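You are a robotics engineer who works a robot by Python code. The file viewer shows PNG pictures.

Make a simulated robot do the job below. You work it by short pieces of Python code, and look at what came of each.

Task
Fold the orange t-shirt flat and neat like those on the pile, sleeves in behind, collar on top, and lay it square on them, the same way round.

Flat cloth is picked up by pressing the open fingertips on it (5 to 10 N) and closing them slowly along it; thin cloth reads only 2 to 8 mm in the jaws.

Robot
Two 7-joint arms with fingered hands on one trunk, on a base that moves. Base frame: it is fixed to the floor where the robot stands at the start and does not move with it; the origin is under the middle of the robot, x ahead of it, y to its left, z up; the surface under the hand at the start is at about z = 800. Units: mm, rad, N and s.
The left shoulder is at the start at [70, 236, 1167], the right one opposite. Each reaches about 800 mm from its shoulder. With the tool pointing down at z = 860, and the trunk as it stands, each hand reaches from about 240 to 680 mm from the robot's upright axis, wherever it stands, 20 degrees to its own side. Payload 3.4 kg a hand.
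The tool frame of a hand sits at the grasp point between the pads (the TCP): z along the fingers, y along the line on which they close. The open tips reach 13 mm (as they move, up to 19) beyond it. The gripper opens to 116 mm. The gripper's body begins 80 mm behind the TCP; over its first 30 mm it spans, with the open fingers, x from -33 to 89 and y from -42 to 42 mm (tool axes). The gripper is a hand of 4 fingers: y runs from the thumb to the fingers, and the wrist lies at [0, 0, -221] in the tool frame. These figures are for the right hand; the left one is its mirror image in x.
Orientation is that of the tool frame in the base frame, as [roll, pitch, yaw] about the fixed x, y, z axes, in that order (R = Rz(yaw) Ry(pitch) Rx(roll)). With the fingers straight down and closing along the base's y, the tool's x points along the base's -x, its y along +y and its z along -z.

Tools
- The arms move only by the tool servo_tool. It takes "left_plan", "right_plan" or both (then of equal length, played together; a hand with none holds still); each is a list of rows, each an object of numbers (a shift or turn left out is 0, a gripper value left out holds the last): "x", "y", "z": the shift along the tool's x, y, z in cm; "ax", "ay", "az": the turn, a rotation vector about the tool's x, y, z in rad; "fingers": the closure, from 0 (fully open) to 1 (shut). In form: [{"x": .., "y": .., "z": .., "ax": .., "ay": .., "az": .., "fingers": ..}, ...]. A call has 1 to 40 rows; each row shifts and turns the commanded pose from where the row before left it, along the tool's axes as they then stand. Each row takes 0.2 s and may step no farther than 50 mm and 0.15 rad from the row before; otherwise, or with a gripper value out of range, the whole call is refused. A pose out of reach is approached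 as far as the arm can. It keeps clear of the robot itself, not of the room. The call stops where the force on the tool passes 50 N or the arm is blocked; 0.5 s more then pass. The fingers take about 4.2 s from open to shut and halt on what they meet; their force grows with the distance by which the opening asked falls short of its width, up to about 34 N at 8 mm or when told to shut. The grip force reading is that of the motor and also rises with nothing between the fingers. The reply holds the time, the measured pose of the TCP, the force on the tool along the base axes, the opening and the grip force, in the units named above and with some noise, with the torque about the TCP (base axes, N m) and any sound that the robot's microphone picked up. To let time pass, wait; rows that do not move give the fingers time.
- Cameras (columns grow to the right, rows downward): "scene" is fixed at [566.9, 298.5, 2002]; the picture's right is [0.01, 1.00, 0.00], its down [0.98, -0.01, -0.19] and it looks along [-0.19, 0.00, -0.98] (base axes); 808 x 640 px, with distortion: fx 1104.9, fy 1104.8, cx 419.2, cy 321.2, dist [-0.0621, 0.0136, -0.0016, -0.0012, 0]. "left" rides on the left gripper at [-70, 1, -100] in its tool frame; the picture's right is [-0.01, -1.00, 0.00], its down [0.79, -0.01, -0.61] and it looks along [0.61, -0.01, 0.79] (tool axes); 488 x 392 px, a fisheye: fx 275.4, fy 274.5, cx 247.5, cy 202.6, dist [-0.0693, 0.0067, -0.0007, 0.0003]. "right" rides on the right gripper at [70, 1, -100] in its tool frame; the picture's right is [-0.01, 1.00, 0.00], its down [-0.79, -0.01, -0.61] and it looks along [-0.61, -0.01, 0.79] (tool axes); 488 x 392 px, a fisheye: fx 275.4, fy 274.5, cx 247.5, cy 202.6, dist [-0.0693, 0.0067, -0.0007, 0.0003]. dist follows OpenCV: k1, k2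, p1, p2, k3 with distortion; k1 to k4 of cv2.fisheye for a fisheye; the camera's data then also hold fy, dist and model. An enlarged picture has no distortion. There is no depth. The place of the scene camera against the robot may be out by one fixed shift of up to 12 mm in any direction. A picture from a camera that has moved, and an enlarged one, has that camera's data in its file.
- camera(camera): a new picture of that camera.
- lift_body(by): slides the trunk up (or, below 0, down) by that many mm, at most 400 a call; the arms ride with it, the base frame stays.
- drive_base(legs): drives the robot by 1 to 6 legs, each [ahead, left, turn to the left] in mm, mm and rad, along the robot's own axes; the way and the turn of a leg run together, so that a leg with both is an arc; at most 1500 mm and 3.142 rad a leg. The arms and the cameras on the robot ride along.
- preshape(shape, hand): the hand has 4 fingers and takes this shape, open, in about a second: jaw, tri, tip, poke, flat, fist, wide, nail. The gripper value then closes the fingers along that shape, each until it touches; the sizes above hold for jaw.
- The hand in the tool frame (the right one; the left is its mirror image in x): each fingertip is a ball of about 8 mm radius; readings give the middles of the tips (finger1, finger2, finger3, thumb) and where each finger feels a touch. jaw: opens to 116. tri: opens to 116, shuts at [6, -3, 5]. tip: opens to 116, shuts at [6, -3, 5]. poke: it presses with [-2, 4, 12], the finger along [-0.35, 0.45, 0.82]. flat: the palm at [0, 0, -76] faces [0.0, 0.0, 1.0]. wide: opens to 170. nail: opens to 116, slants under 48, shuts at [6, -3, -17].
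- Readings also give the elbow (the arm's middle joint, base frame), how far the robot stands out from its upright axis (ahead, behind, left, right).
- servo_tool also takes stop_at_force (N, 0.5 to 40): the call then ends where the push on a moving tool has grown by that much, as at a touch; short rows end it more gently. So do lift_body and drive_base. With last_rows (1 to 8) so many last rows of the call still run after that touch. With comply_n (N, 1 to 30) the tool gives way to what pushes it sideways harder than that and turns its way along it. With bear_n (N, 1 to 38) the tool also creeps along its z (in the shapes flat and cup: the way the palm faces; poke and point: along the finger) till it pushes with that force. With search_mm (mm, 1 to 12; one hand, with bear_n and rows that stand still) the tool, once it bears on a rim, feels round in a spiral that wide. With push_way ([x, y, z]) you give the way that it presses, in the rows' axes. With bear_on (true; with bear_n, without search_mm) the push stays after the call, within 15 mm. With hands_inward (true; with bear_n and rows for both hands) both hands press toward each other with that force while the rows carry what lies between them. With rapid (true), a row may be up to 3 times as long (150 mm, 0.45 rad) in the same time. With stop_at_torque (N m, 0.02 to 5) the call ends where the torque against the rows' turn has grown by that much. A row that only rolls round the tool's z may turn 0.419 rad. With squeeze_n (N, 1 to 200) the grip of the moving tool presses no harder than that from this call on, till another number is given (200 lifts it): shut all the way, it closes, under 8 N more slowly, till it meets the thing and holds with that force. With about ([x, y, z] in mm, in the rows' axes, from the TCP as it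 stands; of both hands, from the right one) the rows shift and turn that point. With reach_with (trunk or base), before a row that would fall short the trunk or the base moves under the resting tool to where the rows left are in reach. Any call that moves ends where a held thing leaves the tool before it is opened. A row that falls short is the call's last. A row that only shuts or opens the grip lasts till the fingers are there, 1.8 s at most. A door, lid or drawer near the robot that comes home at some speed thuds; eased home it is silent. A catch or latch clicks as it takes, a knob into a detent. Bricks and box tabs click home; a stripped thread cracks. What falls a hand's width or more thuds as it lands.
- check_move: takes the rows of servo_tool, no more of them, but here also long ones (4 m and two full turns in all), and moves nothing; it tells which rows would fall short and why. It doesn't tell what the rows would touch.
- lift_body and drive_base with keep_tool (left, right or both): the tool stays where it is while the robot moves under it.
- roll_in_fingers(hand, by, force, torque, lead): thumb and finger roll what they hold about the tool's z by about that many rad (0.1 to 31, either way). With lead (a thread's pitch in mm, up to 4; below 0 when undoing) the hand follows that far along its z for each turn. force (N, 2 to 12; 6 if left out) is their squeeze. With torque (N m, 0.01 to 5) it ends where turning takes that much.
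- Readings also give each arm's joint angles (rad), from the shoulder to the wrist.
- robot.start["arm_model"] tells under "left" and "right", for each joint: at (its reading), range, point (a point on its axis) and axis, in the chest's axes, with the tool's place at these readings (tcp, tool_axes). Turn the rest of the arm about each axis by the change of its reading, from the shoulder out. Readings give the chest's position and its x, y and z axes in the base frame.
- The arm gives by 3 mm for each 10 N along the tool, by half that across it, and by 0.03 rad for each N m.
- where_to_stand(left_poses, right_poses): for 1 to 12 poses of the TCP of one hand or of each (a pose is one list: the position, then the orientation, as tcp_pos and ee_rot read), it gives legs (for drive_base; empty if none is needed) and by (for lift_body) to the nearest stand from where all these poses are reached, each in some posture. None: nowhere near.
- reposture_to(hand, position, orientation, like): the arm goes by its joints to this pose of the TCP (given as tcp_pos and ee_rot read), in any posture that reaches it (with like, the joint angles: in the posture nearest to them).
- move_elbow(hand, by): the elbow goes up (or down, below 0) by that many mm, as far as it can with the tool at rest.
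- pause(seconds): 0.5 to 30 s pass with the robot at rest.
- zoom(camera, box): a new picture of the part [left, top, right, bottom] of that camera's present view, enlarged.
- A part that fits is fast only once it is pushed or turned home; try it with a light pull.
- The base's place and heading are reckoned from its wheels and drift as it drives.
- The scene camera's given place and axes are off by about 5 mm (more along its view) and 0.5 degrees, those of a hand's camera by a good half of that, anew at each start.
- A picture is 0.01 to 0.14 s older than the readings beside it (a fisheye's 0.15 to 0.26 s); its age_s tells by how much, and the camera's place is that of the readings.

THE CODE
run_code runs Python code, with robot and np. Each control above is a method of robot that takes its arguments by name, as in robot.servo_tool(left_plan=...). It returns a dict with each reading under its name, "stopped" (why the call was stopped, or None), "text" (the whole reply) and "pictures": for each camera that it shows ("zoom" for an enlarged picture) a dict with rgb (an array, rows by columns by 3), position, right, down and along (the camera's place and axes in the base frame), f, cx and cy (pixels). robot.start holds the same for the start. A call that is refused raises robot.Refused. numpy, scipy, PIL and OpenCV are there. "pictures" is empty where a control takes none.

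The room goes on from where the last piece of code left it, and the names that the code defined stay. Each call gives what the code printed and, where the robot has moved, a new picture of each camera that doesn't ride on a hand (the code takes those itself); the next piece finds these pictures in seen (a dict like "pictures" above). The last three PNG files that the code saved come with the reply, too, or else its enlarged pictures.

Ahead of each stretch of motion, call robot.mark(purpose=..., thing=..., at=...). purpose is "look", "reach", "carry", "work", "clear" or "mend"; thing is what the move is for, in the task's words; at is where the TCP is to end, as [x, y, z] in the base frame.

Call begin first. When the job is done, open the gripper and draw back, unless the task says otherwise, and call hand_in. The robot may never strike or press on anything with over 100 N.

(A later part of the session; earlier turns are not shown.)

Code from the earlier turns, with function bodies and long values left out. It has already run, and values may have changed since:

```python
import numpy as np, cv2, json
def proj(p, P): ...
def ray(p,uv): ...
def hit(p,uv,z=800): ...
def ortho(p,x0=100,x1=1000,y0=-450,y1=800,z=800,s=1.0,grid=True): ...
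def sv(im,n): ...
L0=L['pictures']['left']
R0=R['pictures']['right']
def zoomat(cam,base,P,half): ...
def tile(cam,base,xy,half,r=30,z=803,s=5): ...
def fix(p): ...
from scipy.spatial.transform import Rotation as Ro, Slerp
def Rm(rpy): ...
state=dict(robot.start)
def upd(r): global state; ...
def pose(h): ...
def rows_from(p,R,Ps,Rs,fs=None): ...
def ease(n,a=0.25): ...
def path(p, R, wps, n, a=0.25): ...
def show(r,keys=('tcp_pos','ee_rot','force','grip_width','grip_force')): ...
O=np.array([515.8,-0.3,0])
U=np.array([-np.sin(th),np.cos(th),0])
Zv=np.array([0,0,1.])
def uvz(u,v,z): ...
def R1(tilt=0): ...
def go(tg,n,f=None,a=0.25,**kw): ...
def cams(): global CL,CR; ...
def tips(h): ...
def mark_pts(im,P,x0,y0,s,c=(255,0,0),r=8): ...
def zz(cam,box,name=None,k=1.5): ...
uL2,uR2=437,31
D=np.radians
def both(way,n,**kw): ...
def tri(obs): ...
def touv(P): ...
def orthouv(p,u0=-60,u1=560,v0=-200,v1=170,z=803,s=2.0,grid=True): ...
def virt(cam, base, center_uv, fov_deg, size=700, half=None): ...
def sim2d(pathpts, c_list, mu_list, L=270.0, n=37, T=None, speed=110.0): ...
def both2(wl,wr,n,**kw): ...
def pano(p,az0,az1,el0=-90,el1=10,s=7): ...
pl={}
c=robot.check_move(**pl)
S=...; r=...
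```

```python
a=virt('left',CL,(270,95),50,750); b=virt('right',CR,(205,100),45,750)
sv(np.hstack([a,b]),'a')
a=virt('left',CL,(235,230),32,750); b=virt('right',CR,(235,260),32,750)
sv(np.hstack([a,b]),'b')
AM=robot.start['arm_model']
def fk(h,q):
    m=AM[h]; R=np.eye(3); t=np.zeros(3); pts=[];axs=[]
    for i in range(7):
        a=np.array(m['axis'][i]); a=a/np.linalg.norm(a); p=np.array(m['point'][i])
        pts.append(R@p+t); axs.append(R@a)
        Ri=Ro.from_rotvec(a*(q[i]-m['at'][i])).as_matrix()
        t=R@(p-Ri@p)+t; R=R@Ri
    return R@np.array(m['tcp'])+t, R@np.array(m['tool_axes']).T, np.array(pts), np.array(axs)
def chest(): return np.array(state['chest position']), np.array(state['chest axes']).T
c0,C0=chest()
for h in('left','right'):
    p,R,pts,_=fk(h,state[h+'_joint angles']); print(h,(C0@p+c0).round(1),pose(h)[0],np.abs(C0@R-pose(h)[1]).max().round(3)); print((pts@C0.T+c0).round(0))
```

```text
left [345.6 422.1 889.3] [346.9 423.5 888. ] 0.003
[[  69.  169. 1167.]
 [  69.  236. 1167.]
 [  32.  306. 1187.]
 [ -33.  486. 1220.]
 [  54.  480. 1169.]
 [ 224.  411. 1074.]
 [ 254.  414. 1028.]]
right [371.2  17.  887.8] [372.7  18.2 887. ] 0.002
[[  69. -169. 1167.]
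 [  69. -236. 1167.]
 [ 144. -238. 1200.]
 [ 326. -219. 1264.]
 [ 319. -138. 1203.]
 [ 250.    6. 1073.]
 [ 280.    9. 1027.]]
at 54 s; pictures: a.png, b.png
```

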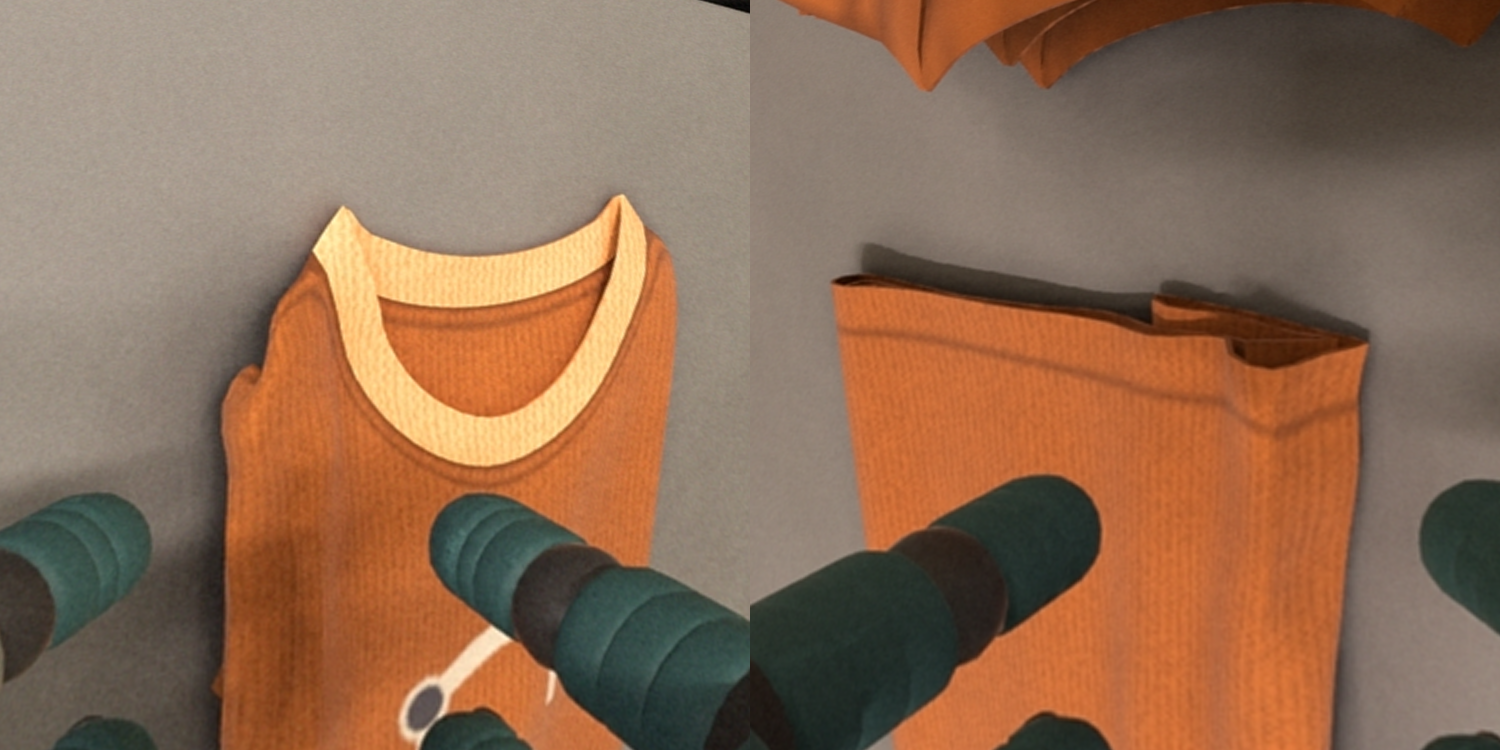

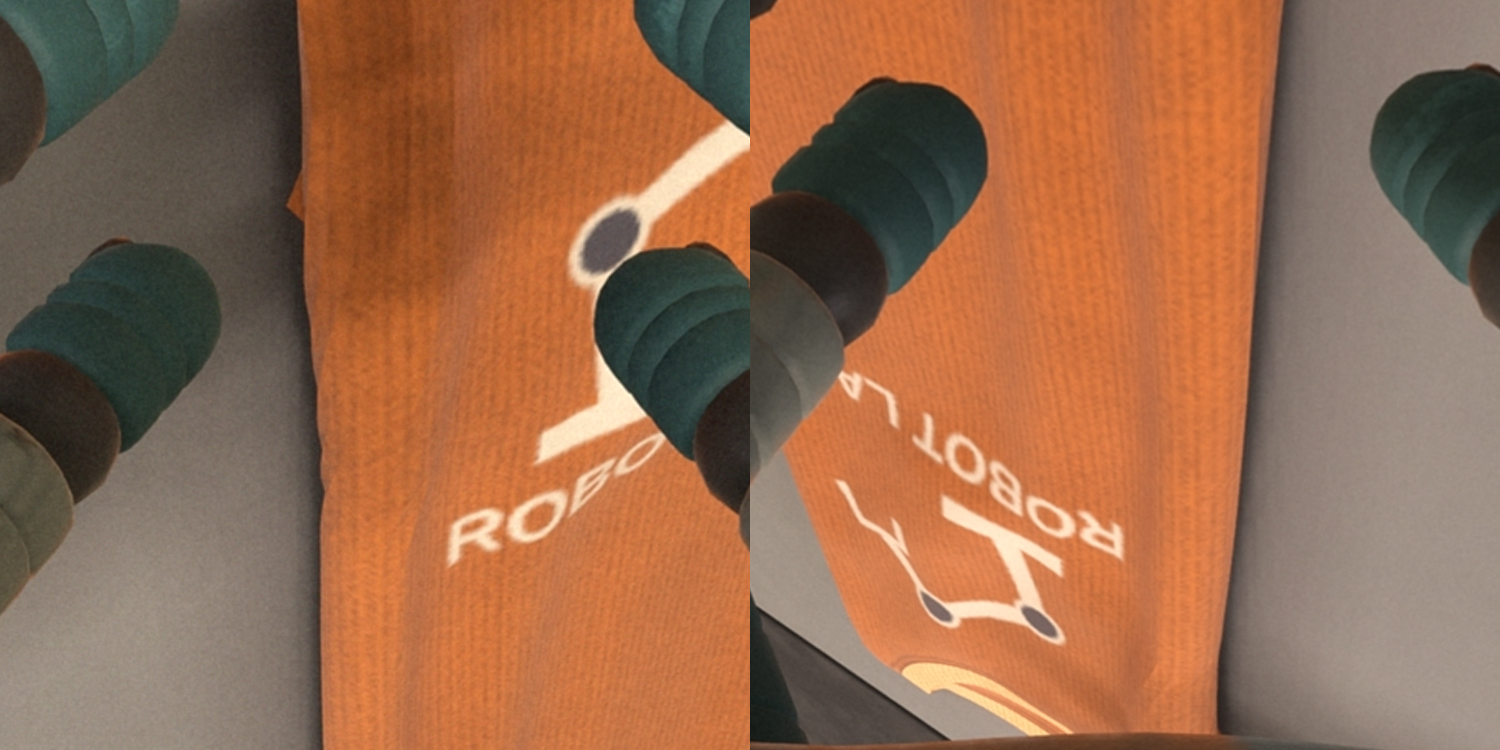

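```python
from scipy.optimize import least_squares
def Rz(a): return Ro.from_rotvec([0,0,a]).as_matrix()
def R2(yaw_deg=5.0,tilt=0.):
    # closing along the shirt's length; tilt>0 leans the wrist toward -y
    a=np.radians(yaw_deg); Uu=np.array([-np.sin(a),np.cos(a),0]); Vv=np.array([np.cos(a),np.sin(a),0]); t=np.radians(tilt)
    z=-Zv*np.cos(t)+Uu*np.sin(t); x=-Vv; return np.c_[x,np.cross(z,x),z]
def swivel(h,pts):
    s,e,w=pts[1],pts[3],pts[5]; d=(w-s)/np.linalg.norm(w-s); up=Zv-d*d[2]; up/=np.linalg.norm(up)
    out=np.cross(up,d)*(1 if h=='left' else -1); return np.arctan2((e-s)@out,(e-s)@up)
def ik(h,stand,P,Rt,q0,sw,zc=1167):
    Rb=Rz(np.radians(stand[2])); c=np.array([stand[0],stand[1],zc])+Rb@np.array([1.5,1.5,0])
    Pl=Rb.T@(P-c); Rl=Rb.T@Rt; rg=np.array(AM[h]['range'])
    def f(q):
        p,R,pts,_=fk(h,q); return np.r_[p-Pl,200*Ro.from_matrix(R.T@Rl).as_rotvec(),20*(swivel(h,pts)-np.radians(sw))]
    s=least_squares(f,np.clip(q0,rg[:,0]+.03,rg[:,1]-.03),bounds=(rg[:,0]+.02,rg[:,1]-.02))
    p,R,pts,_=fk(h,s.x); return s.x,np.linalg.norm(s.fun[:6]),pts@Rb.T+c,np.degrees(swivel(h,pts))
for h in('left','right'): print(h,'swivel now',np.degrees(swivel(h,fk(h,state[h+'_joint angles'])[2])))
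a7=np.radians(7); Up=np.array([-np.sin(a7),np.cos(a7),0]); Vp=np.array([np.cos(a7),np.sin(a7),0])
PF=np.array([467.,-302,0])   # middle of the pile's folded edge
def segd(p,a,b):
    t=np.clip((p-a)@(b-a)/((b-a)@(b-a)),0,1); return np.linalg.norm(a+t*(b-a)-p)
def trial(S1,S2,swl=80,swr=35):
    q={h:np.array(state[h+'_joint angles']) for h in('left','right')}
    seq=[('pinch',S1,uvz(242,-11,820),5,0),('lift',S1,uvz(230,-11,1130),5,0),('start',S2,PF+Up*280+Zv*1110,7,0),('mid',S2,PF+Up*120+Zv*1010,7,5),('end',S2,PF+Up*14+Zv*885,7,7)]
    for n,S_,Pc,yw,t in seq:
        Vv=Rz(np.radians(yw))[:,0]; o={}
        for h,sg,sw in(('left',1,swl),('right',-1,swr)):
            q[h],e,pts,s=ik(h,S_,Pc+sg*63*Vv,R2(yw,t),q[h],sw); o[h]=pts
            print(' ',n,h,'err %.1f sw %.0f'%(e,s),q[h].round(2),'elbow',pts[3].round(0),'elbow u %.0f'%((pts[3]-O)@U))
        print('   forearm to other wrist',round(segd(o['right'][5],o['left'][3],o['left'][5])),round(segd(o['left'][5],o['right'][3],o['right'][5])))
trial((30,150,-20),(10,0,-40))
```

```text
left swivel now 68.9947187508637
right swivel now 54.03543559077083
  pinch left err 0.0 sw 80 [ 1.48  1.01 -1.85  1.8  -1.7   1.23 -0.32] elbow [ 407.  496. 1145.] elbow u 503
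  pinch right err 17.8 sw 88 [ 1.37 -0.38 -1.81  1.15 -1.68  1.28  2.7 ] elbow [ 281.  -57. 1112.] elbow u -36
   forearm to other wrist 137 141
  lift left err 0.0 sw 80 [ 2.26  0.91 -1.89  1.67 -1.14  1.76 -0.4 ] elbow [ 387.  483. 1281.] elbow u 492
  lift right err 12.7 sw 51 [ 2.27 -0.38 -1.7   1.02 -0.82  1.55  2.5 ] elbow [ 235.  -40. 1321.] elbow u -15
   forearm to other wrist 129 139
  start left err 0.0 sw 80 [ 2.68  1.17 -2.29  2.01 -1.09  1.72 -0.02] elbow [ 427.  275. 1274.] elbow u 282
  start right err 9.5 sw 48 [ 2.31 -0.38 -1.68  1.18 -0.79  1.47  2.24] elbow [ 132. -244. 1329.] elbow u -210
   forearm to other wrist 138 138
  mid left err 0.0 sw 80 [ 1.86  0.68 -1.77  1.55 -1.34  1.65  0.1 ] elbow [ 482.  108. 1228.] elbow u 111
  mid right err 0.0 sw 35 [ 2.27 -0.17 -2.18  1.36 -0.57  1.16  1.83] elbow [ 120. -310. 1325.] elbow u -274
   forearm to other wrist 126 126
  end left err 0.0 sw 80 [ 1.54  0.2  -1.77  0.86 -1.47  1.52 -0.09] elbow [ 441.  -20. 1154.] elbow u -13
  end right err 0.0 sw 35 [ 1.97 -0.12 -2.43  1.21 -0.6   1.    1.55] elbow [ 140. -352. 1251.] elbow u -318
   forearm to other wrist 124 126
at 54 s; pictures: none, as the robot has not moved
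```

```python
qL=np.array([1.5,0.8,-1.8,1.6,-1.5,1.4,-0.2]); qR=np.array([2.0,-0.1,-2.2,1.4,-0.8,1.1,2.2])
def ev(S_,Pc,yw,t,swl,swr,zc=1167):
    Vv=Rz(np.radians(yw))[:,0]
    ql,el,pl_,_=ik('left',S_,Pc+63*Vv,R2(yw,t),qL,swl,zc); qr,er,pr,s=ik('right',S_,Pc-63*Vv,R2(yw,t),qR,swr,zc)
    return dict(e=round(max(el,er),1),l4=round(ql[3],2),r4=round(qr[3],2),r2=round(qr[1],2),r7=round(qr[6],2),eu=round((pr[3]-O)@U),gap=round(min(segd(pr[5],pl_[3],pl_[5]),segd(pl_[5],pr[3],pr[5]))))
def legclear(S_,leg=(200,480)):
    d=Rz(-np.radians(S_[2]))[:2,:2]@(np.array(leg)-S_[:2]); q=np.maximum(np.abs(d)-160,0); return round(np.linalg.norm(q)-100)
for S_ in [(40,120,0),(60,120,0),(60,150,0),(80,130,-5),(60,160,-10),(90,150,-10),(40,170,-5),(100,100,0),(100,150,-15)]:
    print(S_,'leg',legclear(S_)); print('   ',ev(S_,uvz(242,-11,820),5,0,75,55)); print('   ',ev(S_,uvz(200,-11,1130),5,0,75,50))
print()
for S_ in [(10,0,-40),(50,20,-35),(80,30,-35),(80,50,-40),(100,20,-28),(110,50,-35),(60,0,-30)]:
    print(S_); print('   ',ev(S_,PF+Up*280+Zv*1110,7,0,75,45)); print('   ',ev(S_,PF+Up*14+Zv*885,7,7,75,45)); print('   ',ev(S_,PF+Up*14+Zv*885,7,7,75,20))
```

```text
(40, 120, 0) leg 100
    {'e': np.float64(0.0), 'l4': np.float64(1.46), 'r4': np.float64(1.36), 'r2': np.float64(-0.26), 'r7': np.float64(2.95), 'eu': -9, 'gap': 106}
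    {'e': np.float64(0.0), 'l4': np.float64(1.25), 'r4': np.float64(1.4), 'r2': np.float64(0.01), 'r7': np.float64(2.75), 'eu': -73, 'gap': 101}
(60, 120, 0) leg 100
    {'e': np.float64(1.3), 'l4': np.float64(1.57), 'r4': np.float64(1.43), 'r2': np.float64(-0.3), 'r7': np.float64(2.98), 'eu': -1, 'gap': 109}
    {'e': np.float64(0.0), 'l4': np.float64(1.37), 'r4': np.float64(1.48), 'r2': np.float64(0.03), 'r7': np.float64(2.81), 'eu': -81, 'gap': 105}
(60, 150, 0) leg 70
    {'e': np.float64(1.9), 'l4': np.float64(1.52), 'r4': np.float64(1.55), 'r2': np.float64(-0.24), 'r7': np.float64(2.98), 'eu': 11, 'gap': 110}
    {'e': np.float64(0.0), 'l4': np.float64(1.3), 'r4': np.float64(1.59), 'r2': np.float64(0.13), 'r7': np.float64(2.79), 'eu': -79, 'gap': 107}
(80, 130, -5) leg 99
    {'e': np.float64(1.3), 'l4': np.float64(1.76), 'r4': np.float64(1.44), 'r2': np.float64(-0.37), 'r7': np.float64(2.98), 'eu': 0, 'gap': 115}
    {'e': np.float64(0.0), 'l4': np.float64(1.56), 'r4': np.float64(1.49), 'r2': np.float64(-0.02), 'r7': np.float64(2.8), 'eu': -80, 'gap': 113}
(60, 160, -10) leg 79
    {'e': np.float64(0.0), 'l4': np.float64(1.72), 'r4': np.float64(1.4), 'r2': np.float64(-0.34), 'r7': np.float64(2.89), 'eu': -2, 'gap': 118}
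    {'e': np.float64(0.0), 'l4': np.float64(1.52), 'r4': np.float64(1.43), 'r2': np.float64(-0.04), 'r7': np.float64(2.67), 'eu': -62, 'gap': 114}
(90, 150, -10) leg 84
    {'e': np.float64(0.6), 'l4': np.float64(1.87), 'r4': np.float64(1.48), 'r2': np.float64(-0.38), 'r7': np.float64(2.98), 'eu': -3, 'gap': 120}
    {'e': np.float64(0.0), 'l4': np.float64(1.67), 'r4': np.float64(1.51), 'r2': np.float64(-0.03), 'r7': np.float64(2.76), 'eu': -75, 'gap': 118}
(40, 170, -5) leg 63
    {'e': np.float64(0.0), 'l4': np.float64(1.5), 'r4': np.float64(1.46), 'r2': np.float64(-0.21), 'r7': np.float64(2.9), 'eu': -1, 'gap': 113}
    {'e': np.float64(0.0), 'l4': np.float64(1.27), 'r4': np.float64(1.48), 'r2': np.float64(0.07), 'r7': np.float64(2.66), 'eu': -61, 'gap': 108}
(100, 100, 0) leg 120
    {'e': np.float64(12.2), 'l4': np.float64(1.78), 'r4': np.float64(1.45), 'r2': np.float64(-0.38), 'r7': np.float64(2.98), 'eu': -4, 'gap': 104}
    {'e': np.float64(0.0), 'l4': np.float64(1.6), 'r4': np.float64(1.54), 'r2': np.float64(-0.01), 'r7': np.float64(2.93), 'eu': -93, 'gap': 111}
(100, 150, -15) leg 85
    {'e': np.float64(1.6), 'l4': np.float64(2.0), 'r4': np.float64(1.44), 'r2': np.float64(-0.38), 'r7': np.float64(2.98), 'eu': -26, 'gap': 123}
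    {'e': np.float64(0.0), 'l4': np.float64(1.81), 'r4': np.float64(1.46), 'r2': np.float64(-0.11), 'r7': np.float64(2.73), 'eu': -71, 'gap': 121}

(10, 0, -40)
    {'e': np.float64(9.0), 'l4': np.float64(2.01), 'r4': np.float64(1.17), 'r2': np.float64(-0.38), 'r7': np.float64(2.27), 'eu': -214, 'gap': 136}
    {'e': np.float64(0.0), 'l4': np.float64(0.86), 'r4': np.float64(1.21), 'r2': np.float64(-0.04), 'r7': np.float64(1.64), 'eu': -335, 'gap': 124}
    {'e': np.float64(0.1), 'l4': np.float64(0.86), 'r4': np.float64(1.21), 'r2': np.float64(-0.19), 'r7': np.float64(1.47), 'eu': -300, 'gap': 124}
(50, 20, -35)
    {'e': np.float64(0.0), 'l4': np.float64(2.02), 'r4': np.float64(1.46), 'r2': np.float64(-0.18), 'r7': np.float64(2.35), 'eu': -225, 'gap': 126}
    {'e': np.float64(0.0), 'l4': np.float64(0.67), 'r4': np.float64(1.55), 'r2': np.float64(0.22), 'r7': np.float64(1.73), 'eu': -359, 'gap': 123}
    {'e': np.float64(0.2), 'l4': np.float64(0.67), 'r4': np.float64(1.55), 'r2': np.float64(0.08), 'r7': np.float64(1.58), 'eu': -327, 'gap': 123}
(80, 30, -35)
    {'e': np.float64(0.0), 'l4': np.float64(2.08), 'r4': np.float64(1.62), 'r2': np.float64(-0.08), 'r7': np.float64(2.4), 'eu': -237, 'gap': 126}
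    {'e': np.float64(0.0), 'l4': np.float64(0.75), 'r4': np.float64(1.69), 'r2': np.float64(0.31), 'r7': np.float64(1.75), 'eu': -364, 'gap': 125}
    {'e': np.float64(0.3), 'l4': np.float64(0.75), 'r4': np.float64(1.69), 'r2': np.float64(0.18), 'r7': np.float64(1.63), 'eu': -337, 'gap': 125}
(80, 50, -40)
    {'e': np.float64(0.0), 'l4': np.float64(2.11), 'r4': np.float64(1.59), 'r2': np.float64(-0.11), 'r7': np.float64(2.31), 'eu': -217, 'gap': 126}
    {'e': np.float64(0.0), 'l4': np.float64(0.79), 'r4': np.float64(1.55), 'r2': np.float64(0.22), 'r7': np.float64(1.64), 'eu': -336, 'gap': 126}
    {'e': np.float64(0.2), 'l4': np.float64(0.79), 'r4': np.float64(1.54), 'r2': np.float64(0.08), 'r7': np.float64(1.49), 'eu': -306, 'gap': 125}
(100, 20, -28)
    {'e': np.float64(0.0), 'l4': np.float64(2.05), 'r4': np.float64(1.79), 'r2': np.float64(0.04), 'r7': np.float64(2.55), 'eu': -264, 'gap': 126}
    {'e': np.float64(0.0), 'l4': np.float64(0.59), 'r4': np.float64(1.94), 'r2': np.float64(0.49), 'r7': np.float64(1.89), 'eu': -392, 'gap': 124}
    {'e': np.float64(0.7), 'l4': np.float64(0.59), 'r4': np.float64(1.93), 'r2': np.float64(0.45), 'r7': np.float64(1.87), 'eu': -386, 'gap': 123}
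(110, 50, -35)
    {'e': np.float64(0.0), 'l4': np.float64(2.11), 'r4': np.float64(1.79), 'r2': np.float64(0.04), 'r7': np.float64(2.44), 'eu': -243, 'gap': 126}
    {'e': np.float64(0.0), 'l4': np.float64(0.68), 'r4': np.float64(1.8), 'r2': np.float64(0.4), 'r7': np.float64(1.74), 'eu': -359, 'gap': 126}
    {'e': np.float64(0.5), 'l4': np.float64(0.68), 'r4': np.float64(1.8), 'r2': np.float64(0.32), 'r7': np.float64(1.66), 'eu': -343, 'gap': 125}
(60, 0, -30)
    {'e': np.float64(0.0), 'l4': np.float64(2.02), 'r4': np.float64(1.54), 'r2': np.float64(-0.13), 'r7': np.float64(2.46), 'eu': -248, 'gap': 126}
    {'e': np.float64(0.0), 'l4': np.float64(0.68), 'r4': np.float64(1.74), 'r2': np.float64(0.33), 'r7': np.float64(1.86), 'eu': -389, 'gap': 123}
    {'e': np.float64(0.3), 'l4': np.float64(0.68), 'r4': np.float64(1.74), 'r2': np.float64(0.21), 'r7': np.float64(1.74), 'eu': -362, 'gap': 123}
at 54 s; pictures: none, as the robot has not moved
```

```python
out=[]
for hd in (-38,-42,-46,-50):
    for x in (20,50,80,110):
        for y in (20,50,80,110):
            S_=(x,y,hd)
            e2=ev(S_,PF+Up*12+Zv*885,7,6,75,75)
            if e2['e']>1 or e2['l4']<0.55 or e2['eu']<-345: continue
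            e1=ev(S_,PF+Up*272+Zv*1105,7,0,75,55); e3=ev(S_,PF+Up*12+Zv*885,7,6,75,30)
            print(S_,'start e',e1['e'],'r2',e1['r2'],'r4',e1['r4'],'l4',e1['l4'],'| end l4',e2['l4'],'r4',e2['r4'],'eu75',e2['eu'],'eu30',e3['eu'])
```

```text
(20, 20, -46) start e 10.6 r2 -0.38 r4 1.2 l4 2.08 | end l4 1.02 r4 1.06 eu75 -331 eu30 -280
(20, 50, -46) start e 0.0 r2 -0.37 r4 1.16 l4 2.02 | end l4 0.77 r4 0.99 eu75 -305 eu30 -260
(50, 50, -46) start e 0.0 r2 -0.27 r4 1.35 l4 2.11 | end l4 0.93 r4 1.22 eu75 -331 eu30 -275
(50, 80, -46) start e 0.0 r2 -0.2 r4 1.39 l4 2.03 | end l4 0.61 r4 1.14 eu75 -304 eu30 -254
(80, 80, -46) start e 0.0 r2 -0.11 r4 1.55 l4 2.11 | end l4 0.79 r4 1.34 eu75 -325 eu30 -266
(110, 80, -46) start e 0.0 r2 -0.03 r4 1.69 l4 2.18 | end l4 0.92 r4 1.5 eu75 -340 eu30 -277
(110, 110, -46) start e 0.0 r2 0.04 r4 1.72 l4 2.09 | end l4 0.56 r4 1.43 eu75 -313 eu30 -259
(20, 20, -50) start e 23.1 r2 -0.38 r4 1.24 l4 2.13 | end l4 1.16 r4 0.92 eu75 -307 eu30 -265
(20, 50, -50) start e 11.1 r2 -0.38 r4 1.18 l4 2.07 | end l4 0.95 r4 0.83 eu75 -279 eu30 -243
(20, 80, -50) start e 0.3 r2 -0.38 r4 1.12 l4 2.01 | end l4 0.65 r4 0.71 eu75 -248 eu30 -219
(50, 20, -50) start e 7.5 r2 -0.38 r4 1.29 l4 2.22 | end l4 1.27 r4 1.16 eu75 -337 eu30 -282
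(50, 50, -50) start e 0.3 r2 -0.35 r4 1.27 l4 2.16 | end l4 1.08 r4 1.09 eu75 -311 eu30 -262
(50, 80, -50) start e 0.0 r2 -0.28 r4 1.31 l4 2.09 | end l4 0.84 r4 1.01 eu75 -283 eu30 -239
(80, 50, -50) start e 0.2 r2 -0.26 r4 1.45 l4 2.25 | end l4 1.19 r4 1.3 eu75 -334 eu30 -275
(80, 80, -50) start e 0.0 r2 -0.18 r4 1.48 l4 2.17 | end l4 0.97 r4 1.22 eu75 -307 eu30 -254
(80, 110, -50) start e 0.0 r2 -0.12 r4 1.51 l4 2.09 | end l4 0.66 r4 1.13 eu75 -278 eu30 -231
(110, 80, -50) start e 0.0 r2 -0.1 r4 1.64 l4 2.24 | end l4 1.07 r4 1.4 eu75 -325 eu30 -265
(110, 110, -50) start e 0.0 r2 -0.03 r4 1.66 l4 2.16 | end l4 0.81 r4 1.32 eu75 -297 eu30 -243
at 54 s; pictures: none, as the robot has not moved
```

```python
def leg_to(x,y,hd):
    bx,by,h0=state['robot x, y, heading']; t=np.radians(hd)-h0
    d=Rz(-h0-t/2)[:2,:2]@np.array([x-bx,y-by]); k=1 if abs(t)<1e-6 else (t/2)/np.sin(t/2)
    return [float(d[0]*k),float(d[1]*k),float(t)]
robot.mark(purpose='reach',thing='orange t-shirt',at=uvz(242,-76,825).tolist())
lg=leg_to(45,165,-7); print(lg)
r=upd(robot.drive_base(legs=[lg])); print(r['text']); cams()
```

```text
[34.0194156888927, 167.45324497106103, -0.11917304763960307]
clock: 56.6
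left_tcp_pos: [437.8, 549.6, 888.3]
left_ee_rot: [-2.557, 0.0, -1.595]
left_force: [1.4, -0.1, -0.4]
left_ft_torque: [0.03, 0.17, 0.01]
left_grip_width: 38.2
left_grip_force: 0.1
left_shape: jaw
left_fingertips: [[-19.4, 27.0, 4.5], [19.0, 27.2, 5.3], [18.7, -27.3, 4.5], [-18.1, -28.4, 5.0]]
left_joint angles: [1.087, 2.108, -1.616, 2.45, -2.246, 0.609, 0.798]
left_elbow: [68.0, 656.0, 1220.0]
right_tcp_pos: [416.2, 143.9, 886.6]
right_ee_rot: [-2.56, -0.002, -1.597]
right_force: [-0.1, -0.3, -0.1]
right_ft_torque: [0.04, -0.02, 0.01]
right_grip_width: 39.4
right_grip_force: 0.2
right_shape: jaw
right_fingertips: [[19.2, 27.6, 4.9], [-18.8, 26.8, 4.9], [-19.3, -27.1, 4.1], [19.1, -26.5, 5.2]]
right_joint angles: [1.984, 0.026, -2.149, 2.19, -2.105, 1.183, 2.244]
right_elbow: [344.0, -86.0, 1263.0]
trunk travel left (down, up): [-674.0, 266.0]
robot x, y, heading: [43.4, 173.6, -0.113]
stands out: [410.0, 260.0, 550.0, 300.0]
chest position: [45.9, 170.7, 1167.1]
chest axes: [[0.9933, -0.1155, -0.0013], [0.1155, 0.9933, -0.0011], [0.0015, 0.0009, 1.0]]
at 57 s; pictures: scene, hands.png
```

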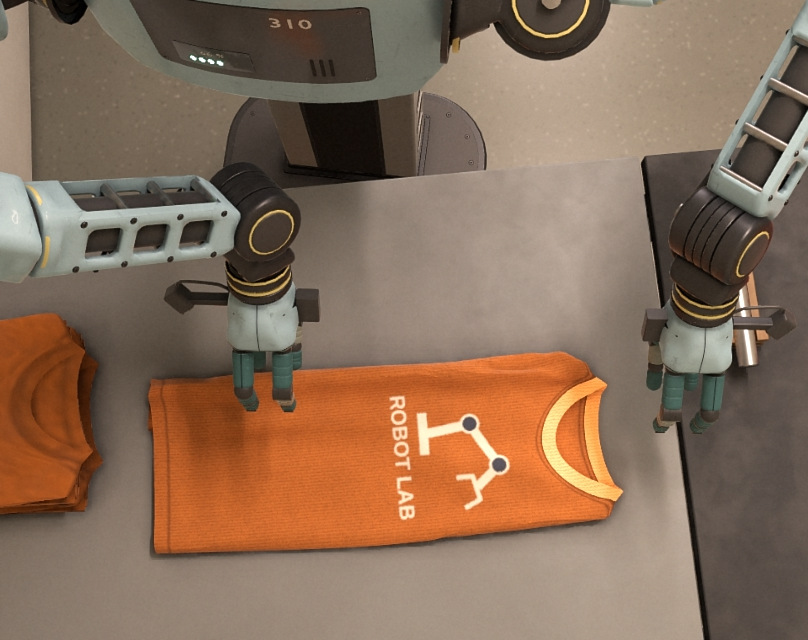

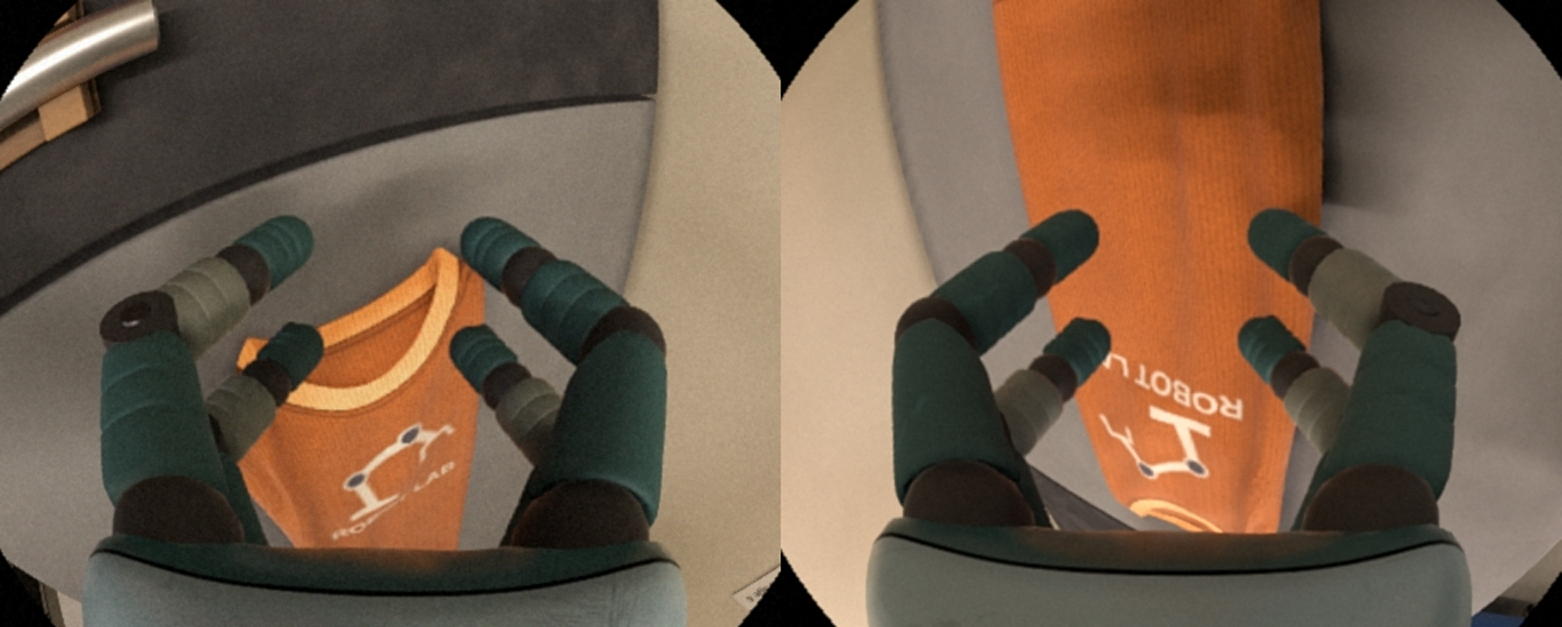

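```python
S=fix(robot.camera(camera='scene')['pictures']['scene'])
Zr=robot.zoom(camera='right',box=[170,190,320,340])['pictures']['zoom']
Zl=robot.zoom(camera='left',box=[160,200,310,350])['pictures']['zoom']
sv(np.hstack([orthouv(p,220,420,-120,100,z=812,s=2.4) for p in (S,Zr,Zl)]),'a')
uP=242; vF,vN=55,-75
def plans(tg,n,a=0.25):
    pl={}
    for h,wps in tg.items():
        p,R=pose(h); Ps,Rs=path(p,R,wps,n,a); pl[h+'_plan']=rows_from(p,R,Ps,Rs)
    return pl
tg={'left':[(uvz(uP,vF,850),R2(5))],'right':[(uvz(uP,vN,850),R2(5))]}
pl=plans(tg,18)
for h in pl: pl[h]+=[dict(z=2.5),dict(z=-15),dict(z=-15)]
print(robot.check_move(**pl)['text'])
```

```text
every row is in reach
left fingertips at the last pose, as now bent (base frame): [[566.0, 274.0, 1120.0], [528.0, 271.0, 1120.0], [533.0, 216.0, 1120.0], [570.0, 219.0, 1120.0]]
right fingertips at the last pose, as now bent (base frame): [[399.0, 261.0, 1120.0], [436.0, 264.0, 1120.0], [441.0, 209.0, 1121.0], [403.0, 206.0, 1120.0]]
at 57 s; pictures: scene, a.png
```

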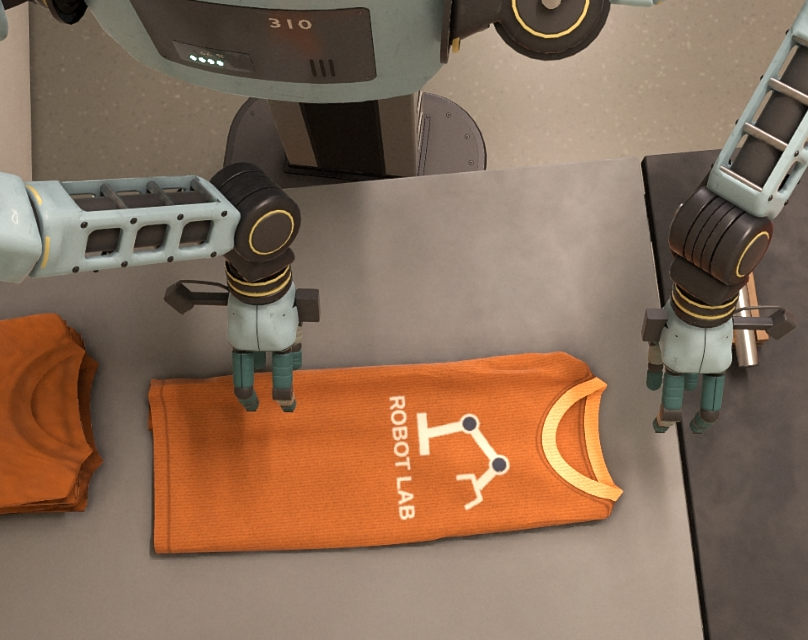

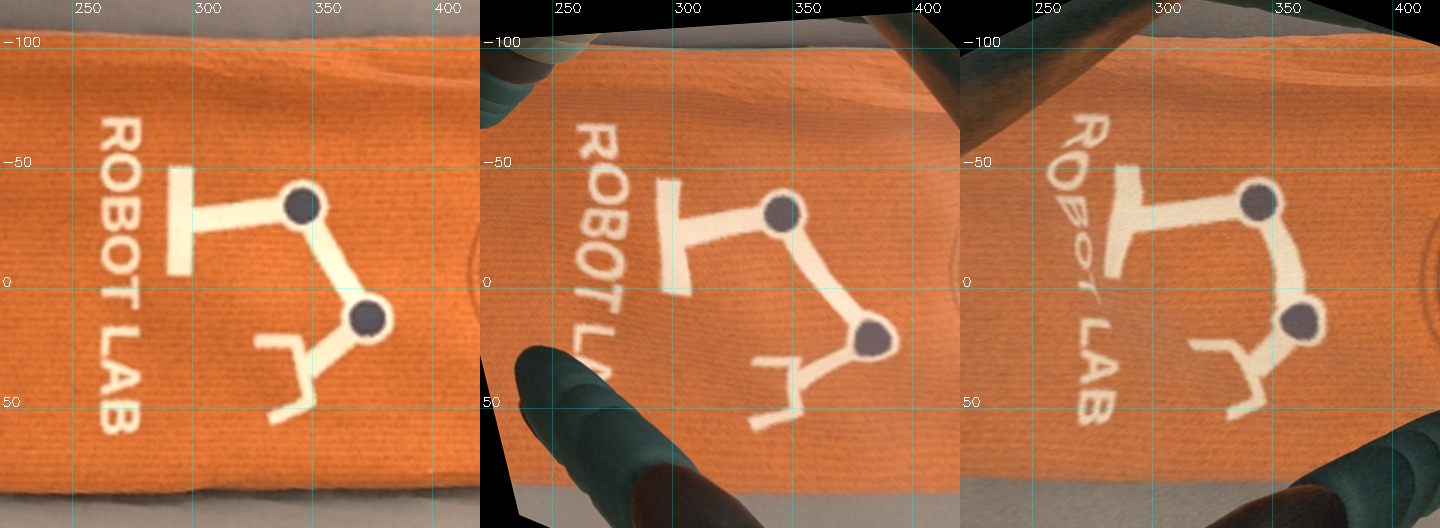

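```python
robot.mark(purpose='reach',thing='orange t-shirt',at=uvz(uP,vN,825).tolist())
tg={'left':[(uvz(uP+40,vF-5,872),R2(15)),(uvz(uP,vF,845),R2(5))],'right':[(uvz(uP-10,vN-8,870),R2(15)),(uvz(uP,vN,845),R2(5))]}
pl=plans(tg,20); c=robot.check_move(**pl); print(c['text'])
if c['text'].startswith('every row'):
    r=go(tg,20,f=0.46); print(r['text']); cams()
    a=orthouv(CR,150,340,-130,0,z=812,s=4); b=orthouv(CL,150,340,-20,110,z=812,s=4)
    for im,h,v0 in((a,'right',-130),(b,'left',-20)):
        for q in touv(tips(h)): cv2.circle(im,(int((q[0]-150)*4),int((q[1]-v0)*4)),32,(0,0,255),1)
    sv(np.vstack([a,b]),'a')
```

```text
every row is in reach
left fingertips at the last pose, as now bent (base frame): [[566.0, 274.0, 840.0], [528.0, 271.0, 840.0], [533.0, 216.0, 840.0], [570.0, 220.0, 840.0]]
right fingertips at the last pose, as now bent (base frame): [[399.0, 261.0, 840.0], [437.0, 264.0, 840.0], [442.0, 209.0, 841.0], [404.0, 206.0, 840.0]]
clock: 61.2
left_tcp_pos: [549.7, 245.9, 844.7]
left_ee_rot: [3.138, -0.004, -3.051]
left_force: [0.1, 0.2, 0.1]
left_ft_torque: [-0.04, 0.02, 0.01]
left_grip_width: 62.7
left_grip_force: 0.0
left_shape: jaw
left_fingertips: [[-19.2, 39.3, 4.9], [18.9, 38.8, 4.7], [19.4, -39.2, 4.4], [-18.4, -39.1, 5.4]]
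left_joint angles: [1.243, 0.606, -1.442, 1.595, -1.843, 1.52, -0.384]
left_elbow: [384.0, 501.0, 1092.0]
right_tcp_pos: [420.7, 234.9, 845.0]
right_ee_rot: [3.14, 0.002, -3.056]
right_force: [-0.1, 0.1, -0.5]
right_ft_torque: [-0.03, -0.03, 0.01]
right_grip_width: 61.9
right_grip_force: 0.1
right_shape: jaw
right_fingertips: [[17.9, 39.5, 5.3], [-18.8, 39.6, 5.2], [-19.4, -38.6, 4.4], [19.8, -38.7, 5.7]]
right_joint angles: [1.609, -0.106, -1.911, 1.499, -1.508, 1.227, 2.958]
right_elbow: [360.0, -49.0, 1167.0]
left joints allow a turn about the tool's z of: [2.618, -3.491]
right joints allow a turn about the tool's z of: [0.0, -5.934]
trunk travel left (down, up): [-674.0, 266.0]
robot x, y, heading: [43.4, 173.6, -0.113]
stands out: [590.0, 260.0, 440.0, 290.0]
chest position: [47.8, 170.4, 1166.1]
chest axes: [[0.9933, -0.1156, -0.003], [0.1156, 0.9933, -0.001], [0.0031, 0.0007, 1.0]]
at 61 s; pictures: scene, hands.png, a.png
```

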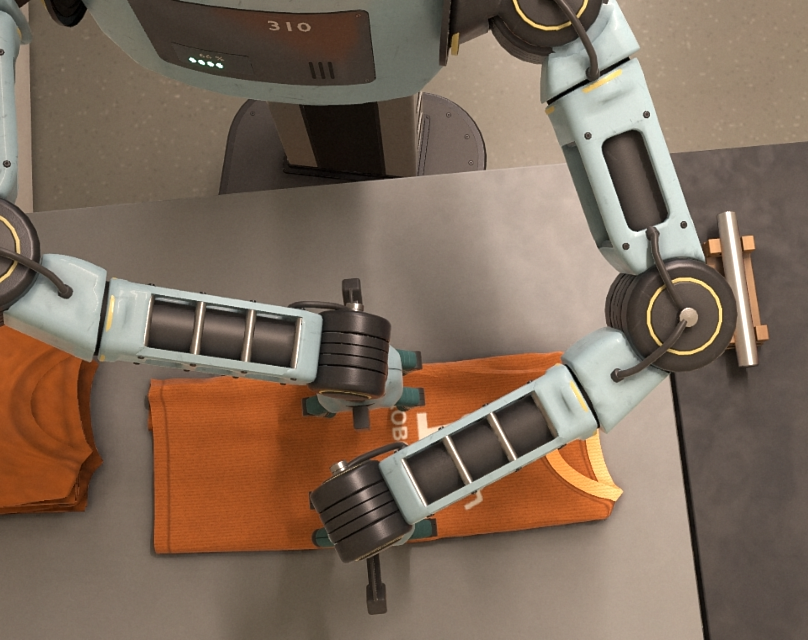

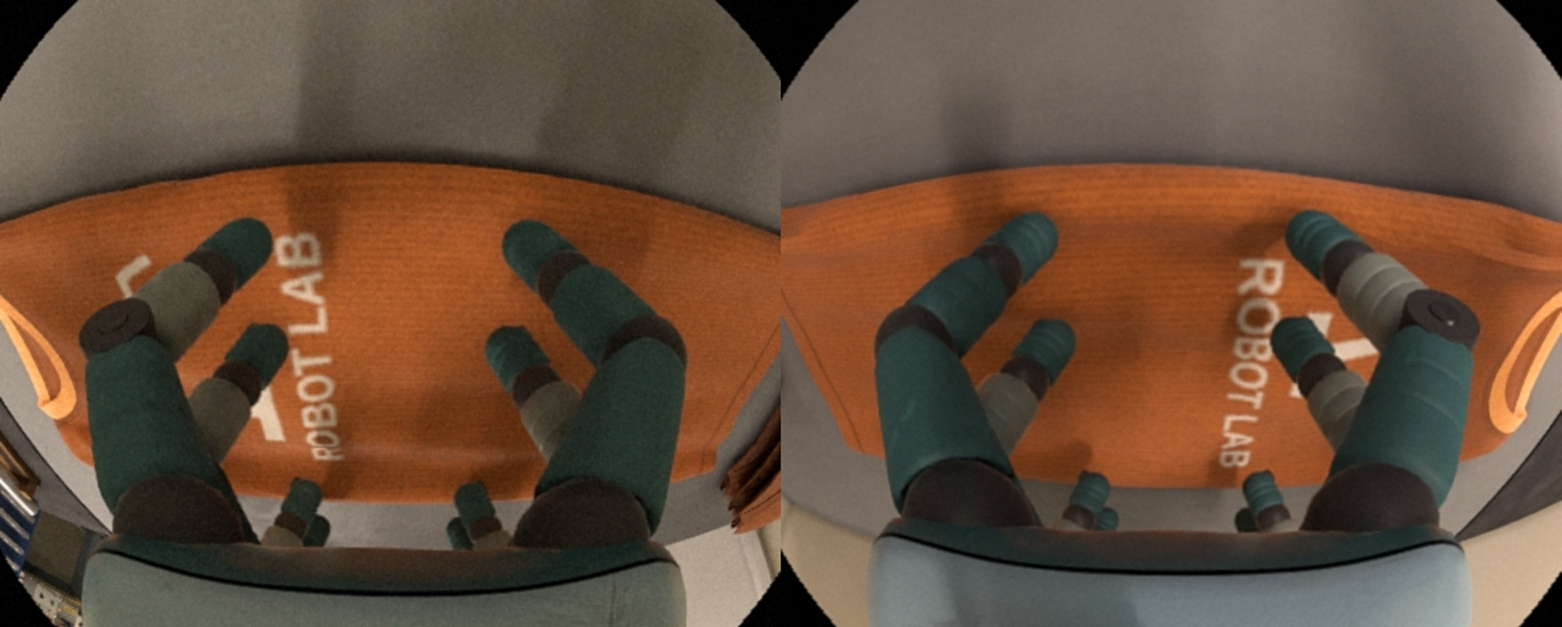

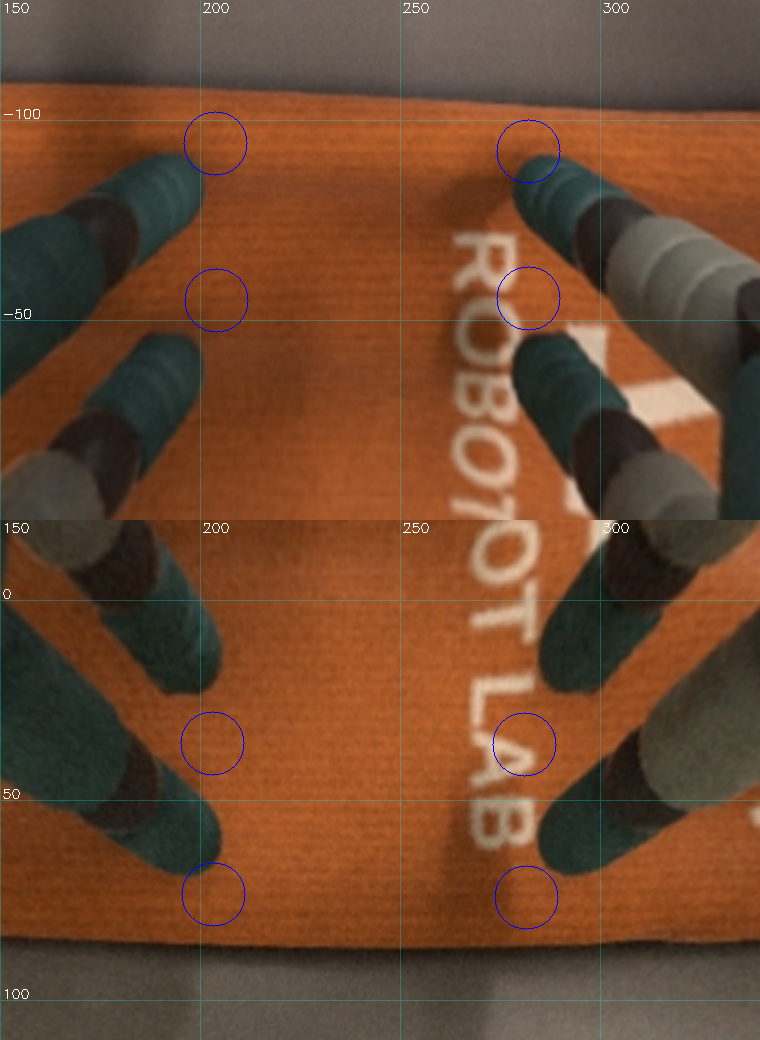

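```python
plan=[dict(z=0.5),dict(z=0.3)]+[dict(z=0) for _ in range(9)]
r=upd(robot.servo_tool(left_plan=plan,right_plan=plan,bear_n=8)); show(r)
if min(r['left_force'][2],r['right_force'][2])<4:
    plan=[dict(z=0) for _ in range(5)]
    r=upd(robot.servo_tool(left_plan=plan,right_plan=plan,bear_n=8)); show(r)
if min(r['left_force'][2],r['right_force'][2])>=4:
    fs=[0.46]*2+list(np.linspace(0.49,1.0,15))+[1.0]*2
    plan=[dict(fingers=float(f)) for f in fs]
    r=upd(robot.servo_tool(left_plan=plan,right_plan=plan,bear_n=8)); print(r['text'])
cams()
a=virt('left',CL,(247,135),36,700); b=virt('right',CR,(243,135),36,700); sv(np.hstack([a,b]),'a')
```

```text
t 64.0 stopped None
left {'tcp_pos': [549.4, 245.4, 817.0], 'ee_rot': [-3.14, 0.0, -3.056], 'force': [-0.5, 0.5, 8.6], 'grip_width': 62.2, 'grip_force': 0.0}
right {'tcp_pos': [420.3, 234.6, 817.5], 'ee_rot': [3.138, 0.0, -3.058], 'force': [0.3, 0.2, 4.5], 'grip_width': 62.1, 'grip_force': 0.0}
clock: 71.9
left_tcp_pos: [548.8, 245.5, 815.4]
left_ee_rot: [3.142, -0.002, -3.058]
left_force: [0.4, -0.1, 7.9]
left_mean force: [-0.13, 0.26, 7.01]
left_ft_torque: [-0.03, 0.09, 0.0]
left_grip_width: 14.7
left_grip_force: 33.9
left_shape: jaw
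left_fingertips: [[-19.0, 7.9, 1.6], [19.2, 8.7, 2.1], [18.3, -9.4, 1.8], [-18.9, -10.1, 2.4]]
left_joint angles: [1.197, 0.588, -1.468, 1.552, -1.88, 1.459, -0.408]
left_elbow: [382.0, 497.0, 1080.0]
right_tcp_pos: [420.2, 234.6, 815.5]
right_ee_rot: [-3.142, 0.002, -3.058]
right_force: [-0.3, 0.0, 8.4]
right_mean force: [0.27, 0.08, 6.91]
right_ft_torque: [-0.09, 0.04, 0.0]
right_grip_width: 15.1
right_grip_force: 34.1
right_shape: jaw
right_fingertips: [[19.3, 6.9, 1.9], [-18.6, 9.5, 2.0], [-18.7, -8.8, 1.8], [19.0, -12.2, 2.6]]
right_joint angles: [1.552, -0.129, -1.958, 1.45, -1.545, 1.185, 2.95]
right_elbow: [359.0, -43.0, 1150.0]
left joints allow a turn about the tool's z of: [2.618, -3.491]
right joints allow a turn about the tool's z of: [0.0, -5.934]
trunk travel left (down, up): [-674.0, 266.0]
robot x, y, heading: [43.4, 173.6, -0.113]
stands out: [590.0, 260.0, 430.0, 290.0]
chest position: [45.7, 170.0, 1166.2]
chest axes: [[0.9933, -0.1156, -0.0011], [0.1156, 0.9933, -0.0005], [0.0012, 0.0003, 1.0]]
at 72 s; pictures: scene, hands.png, a.png
```

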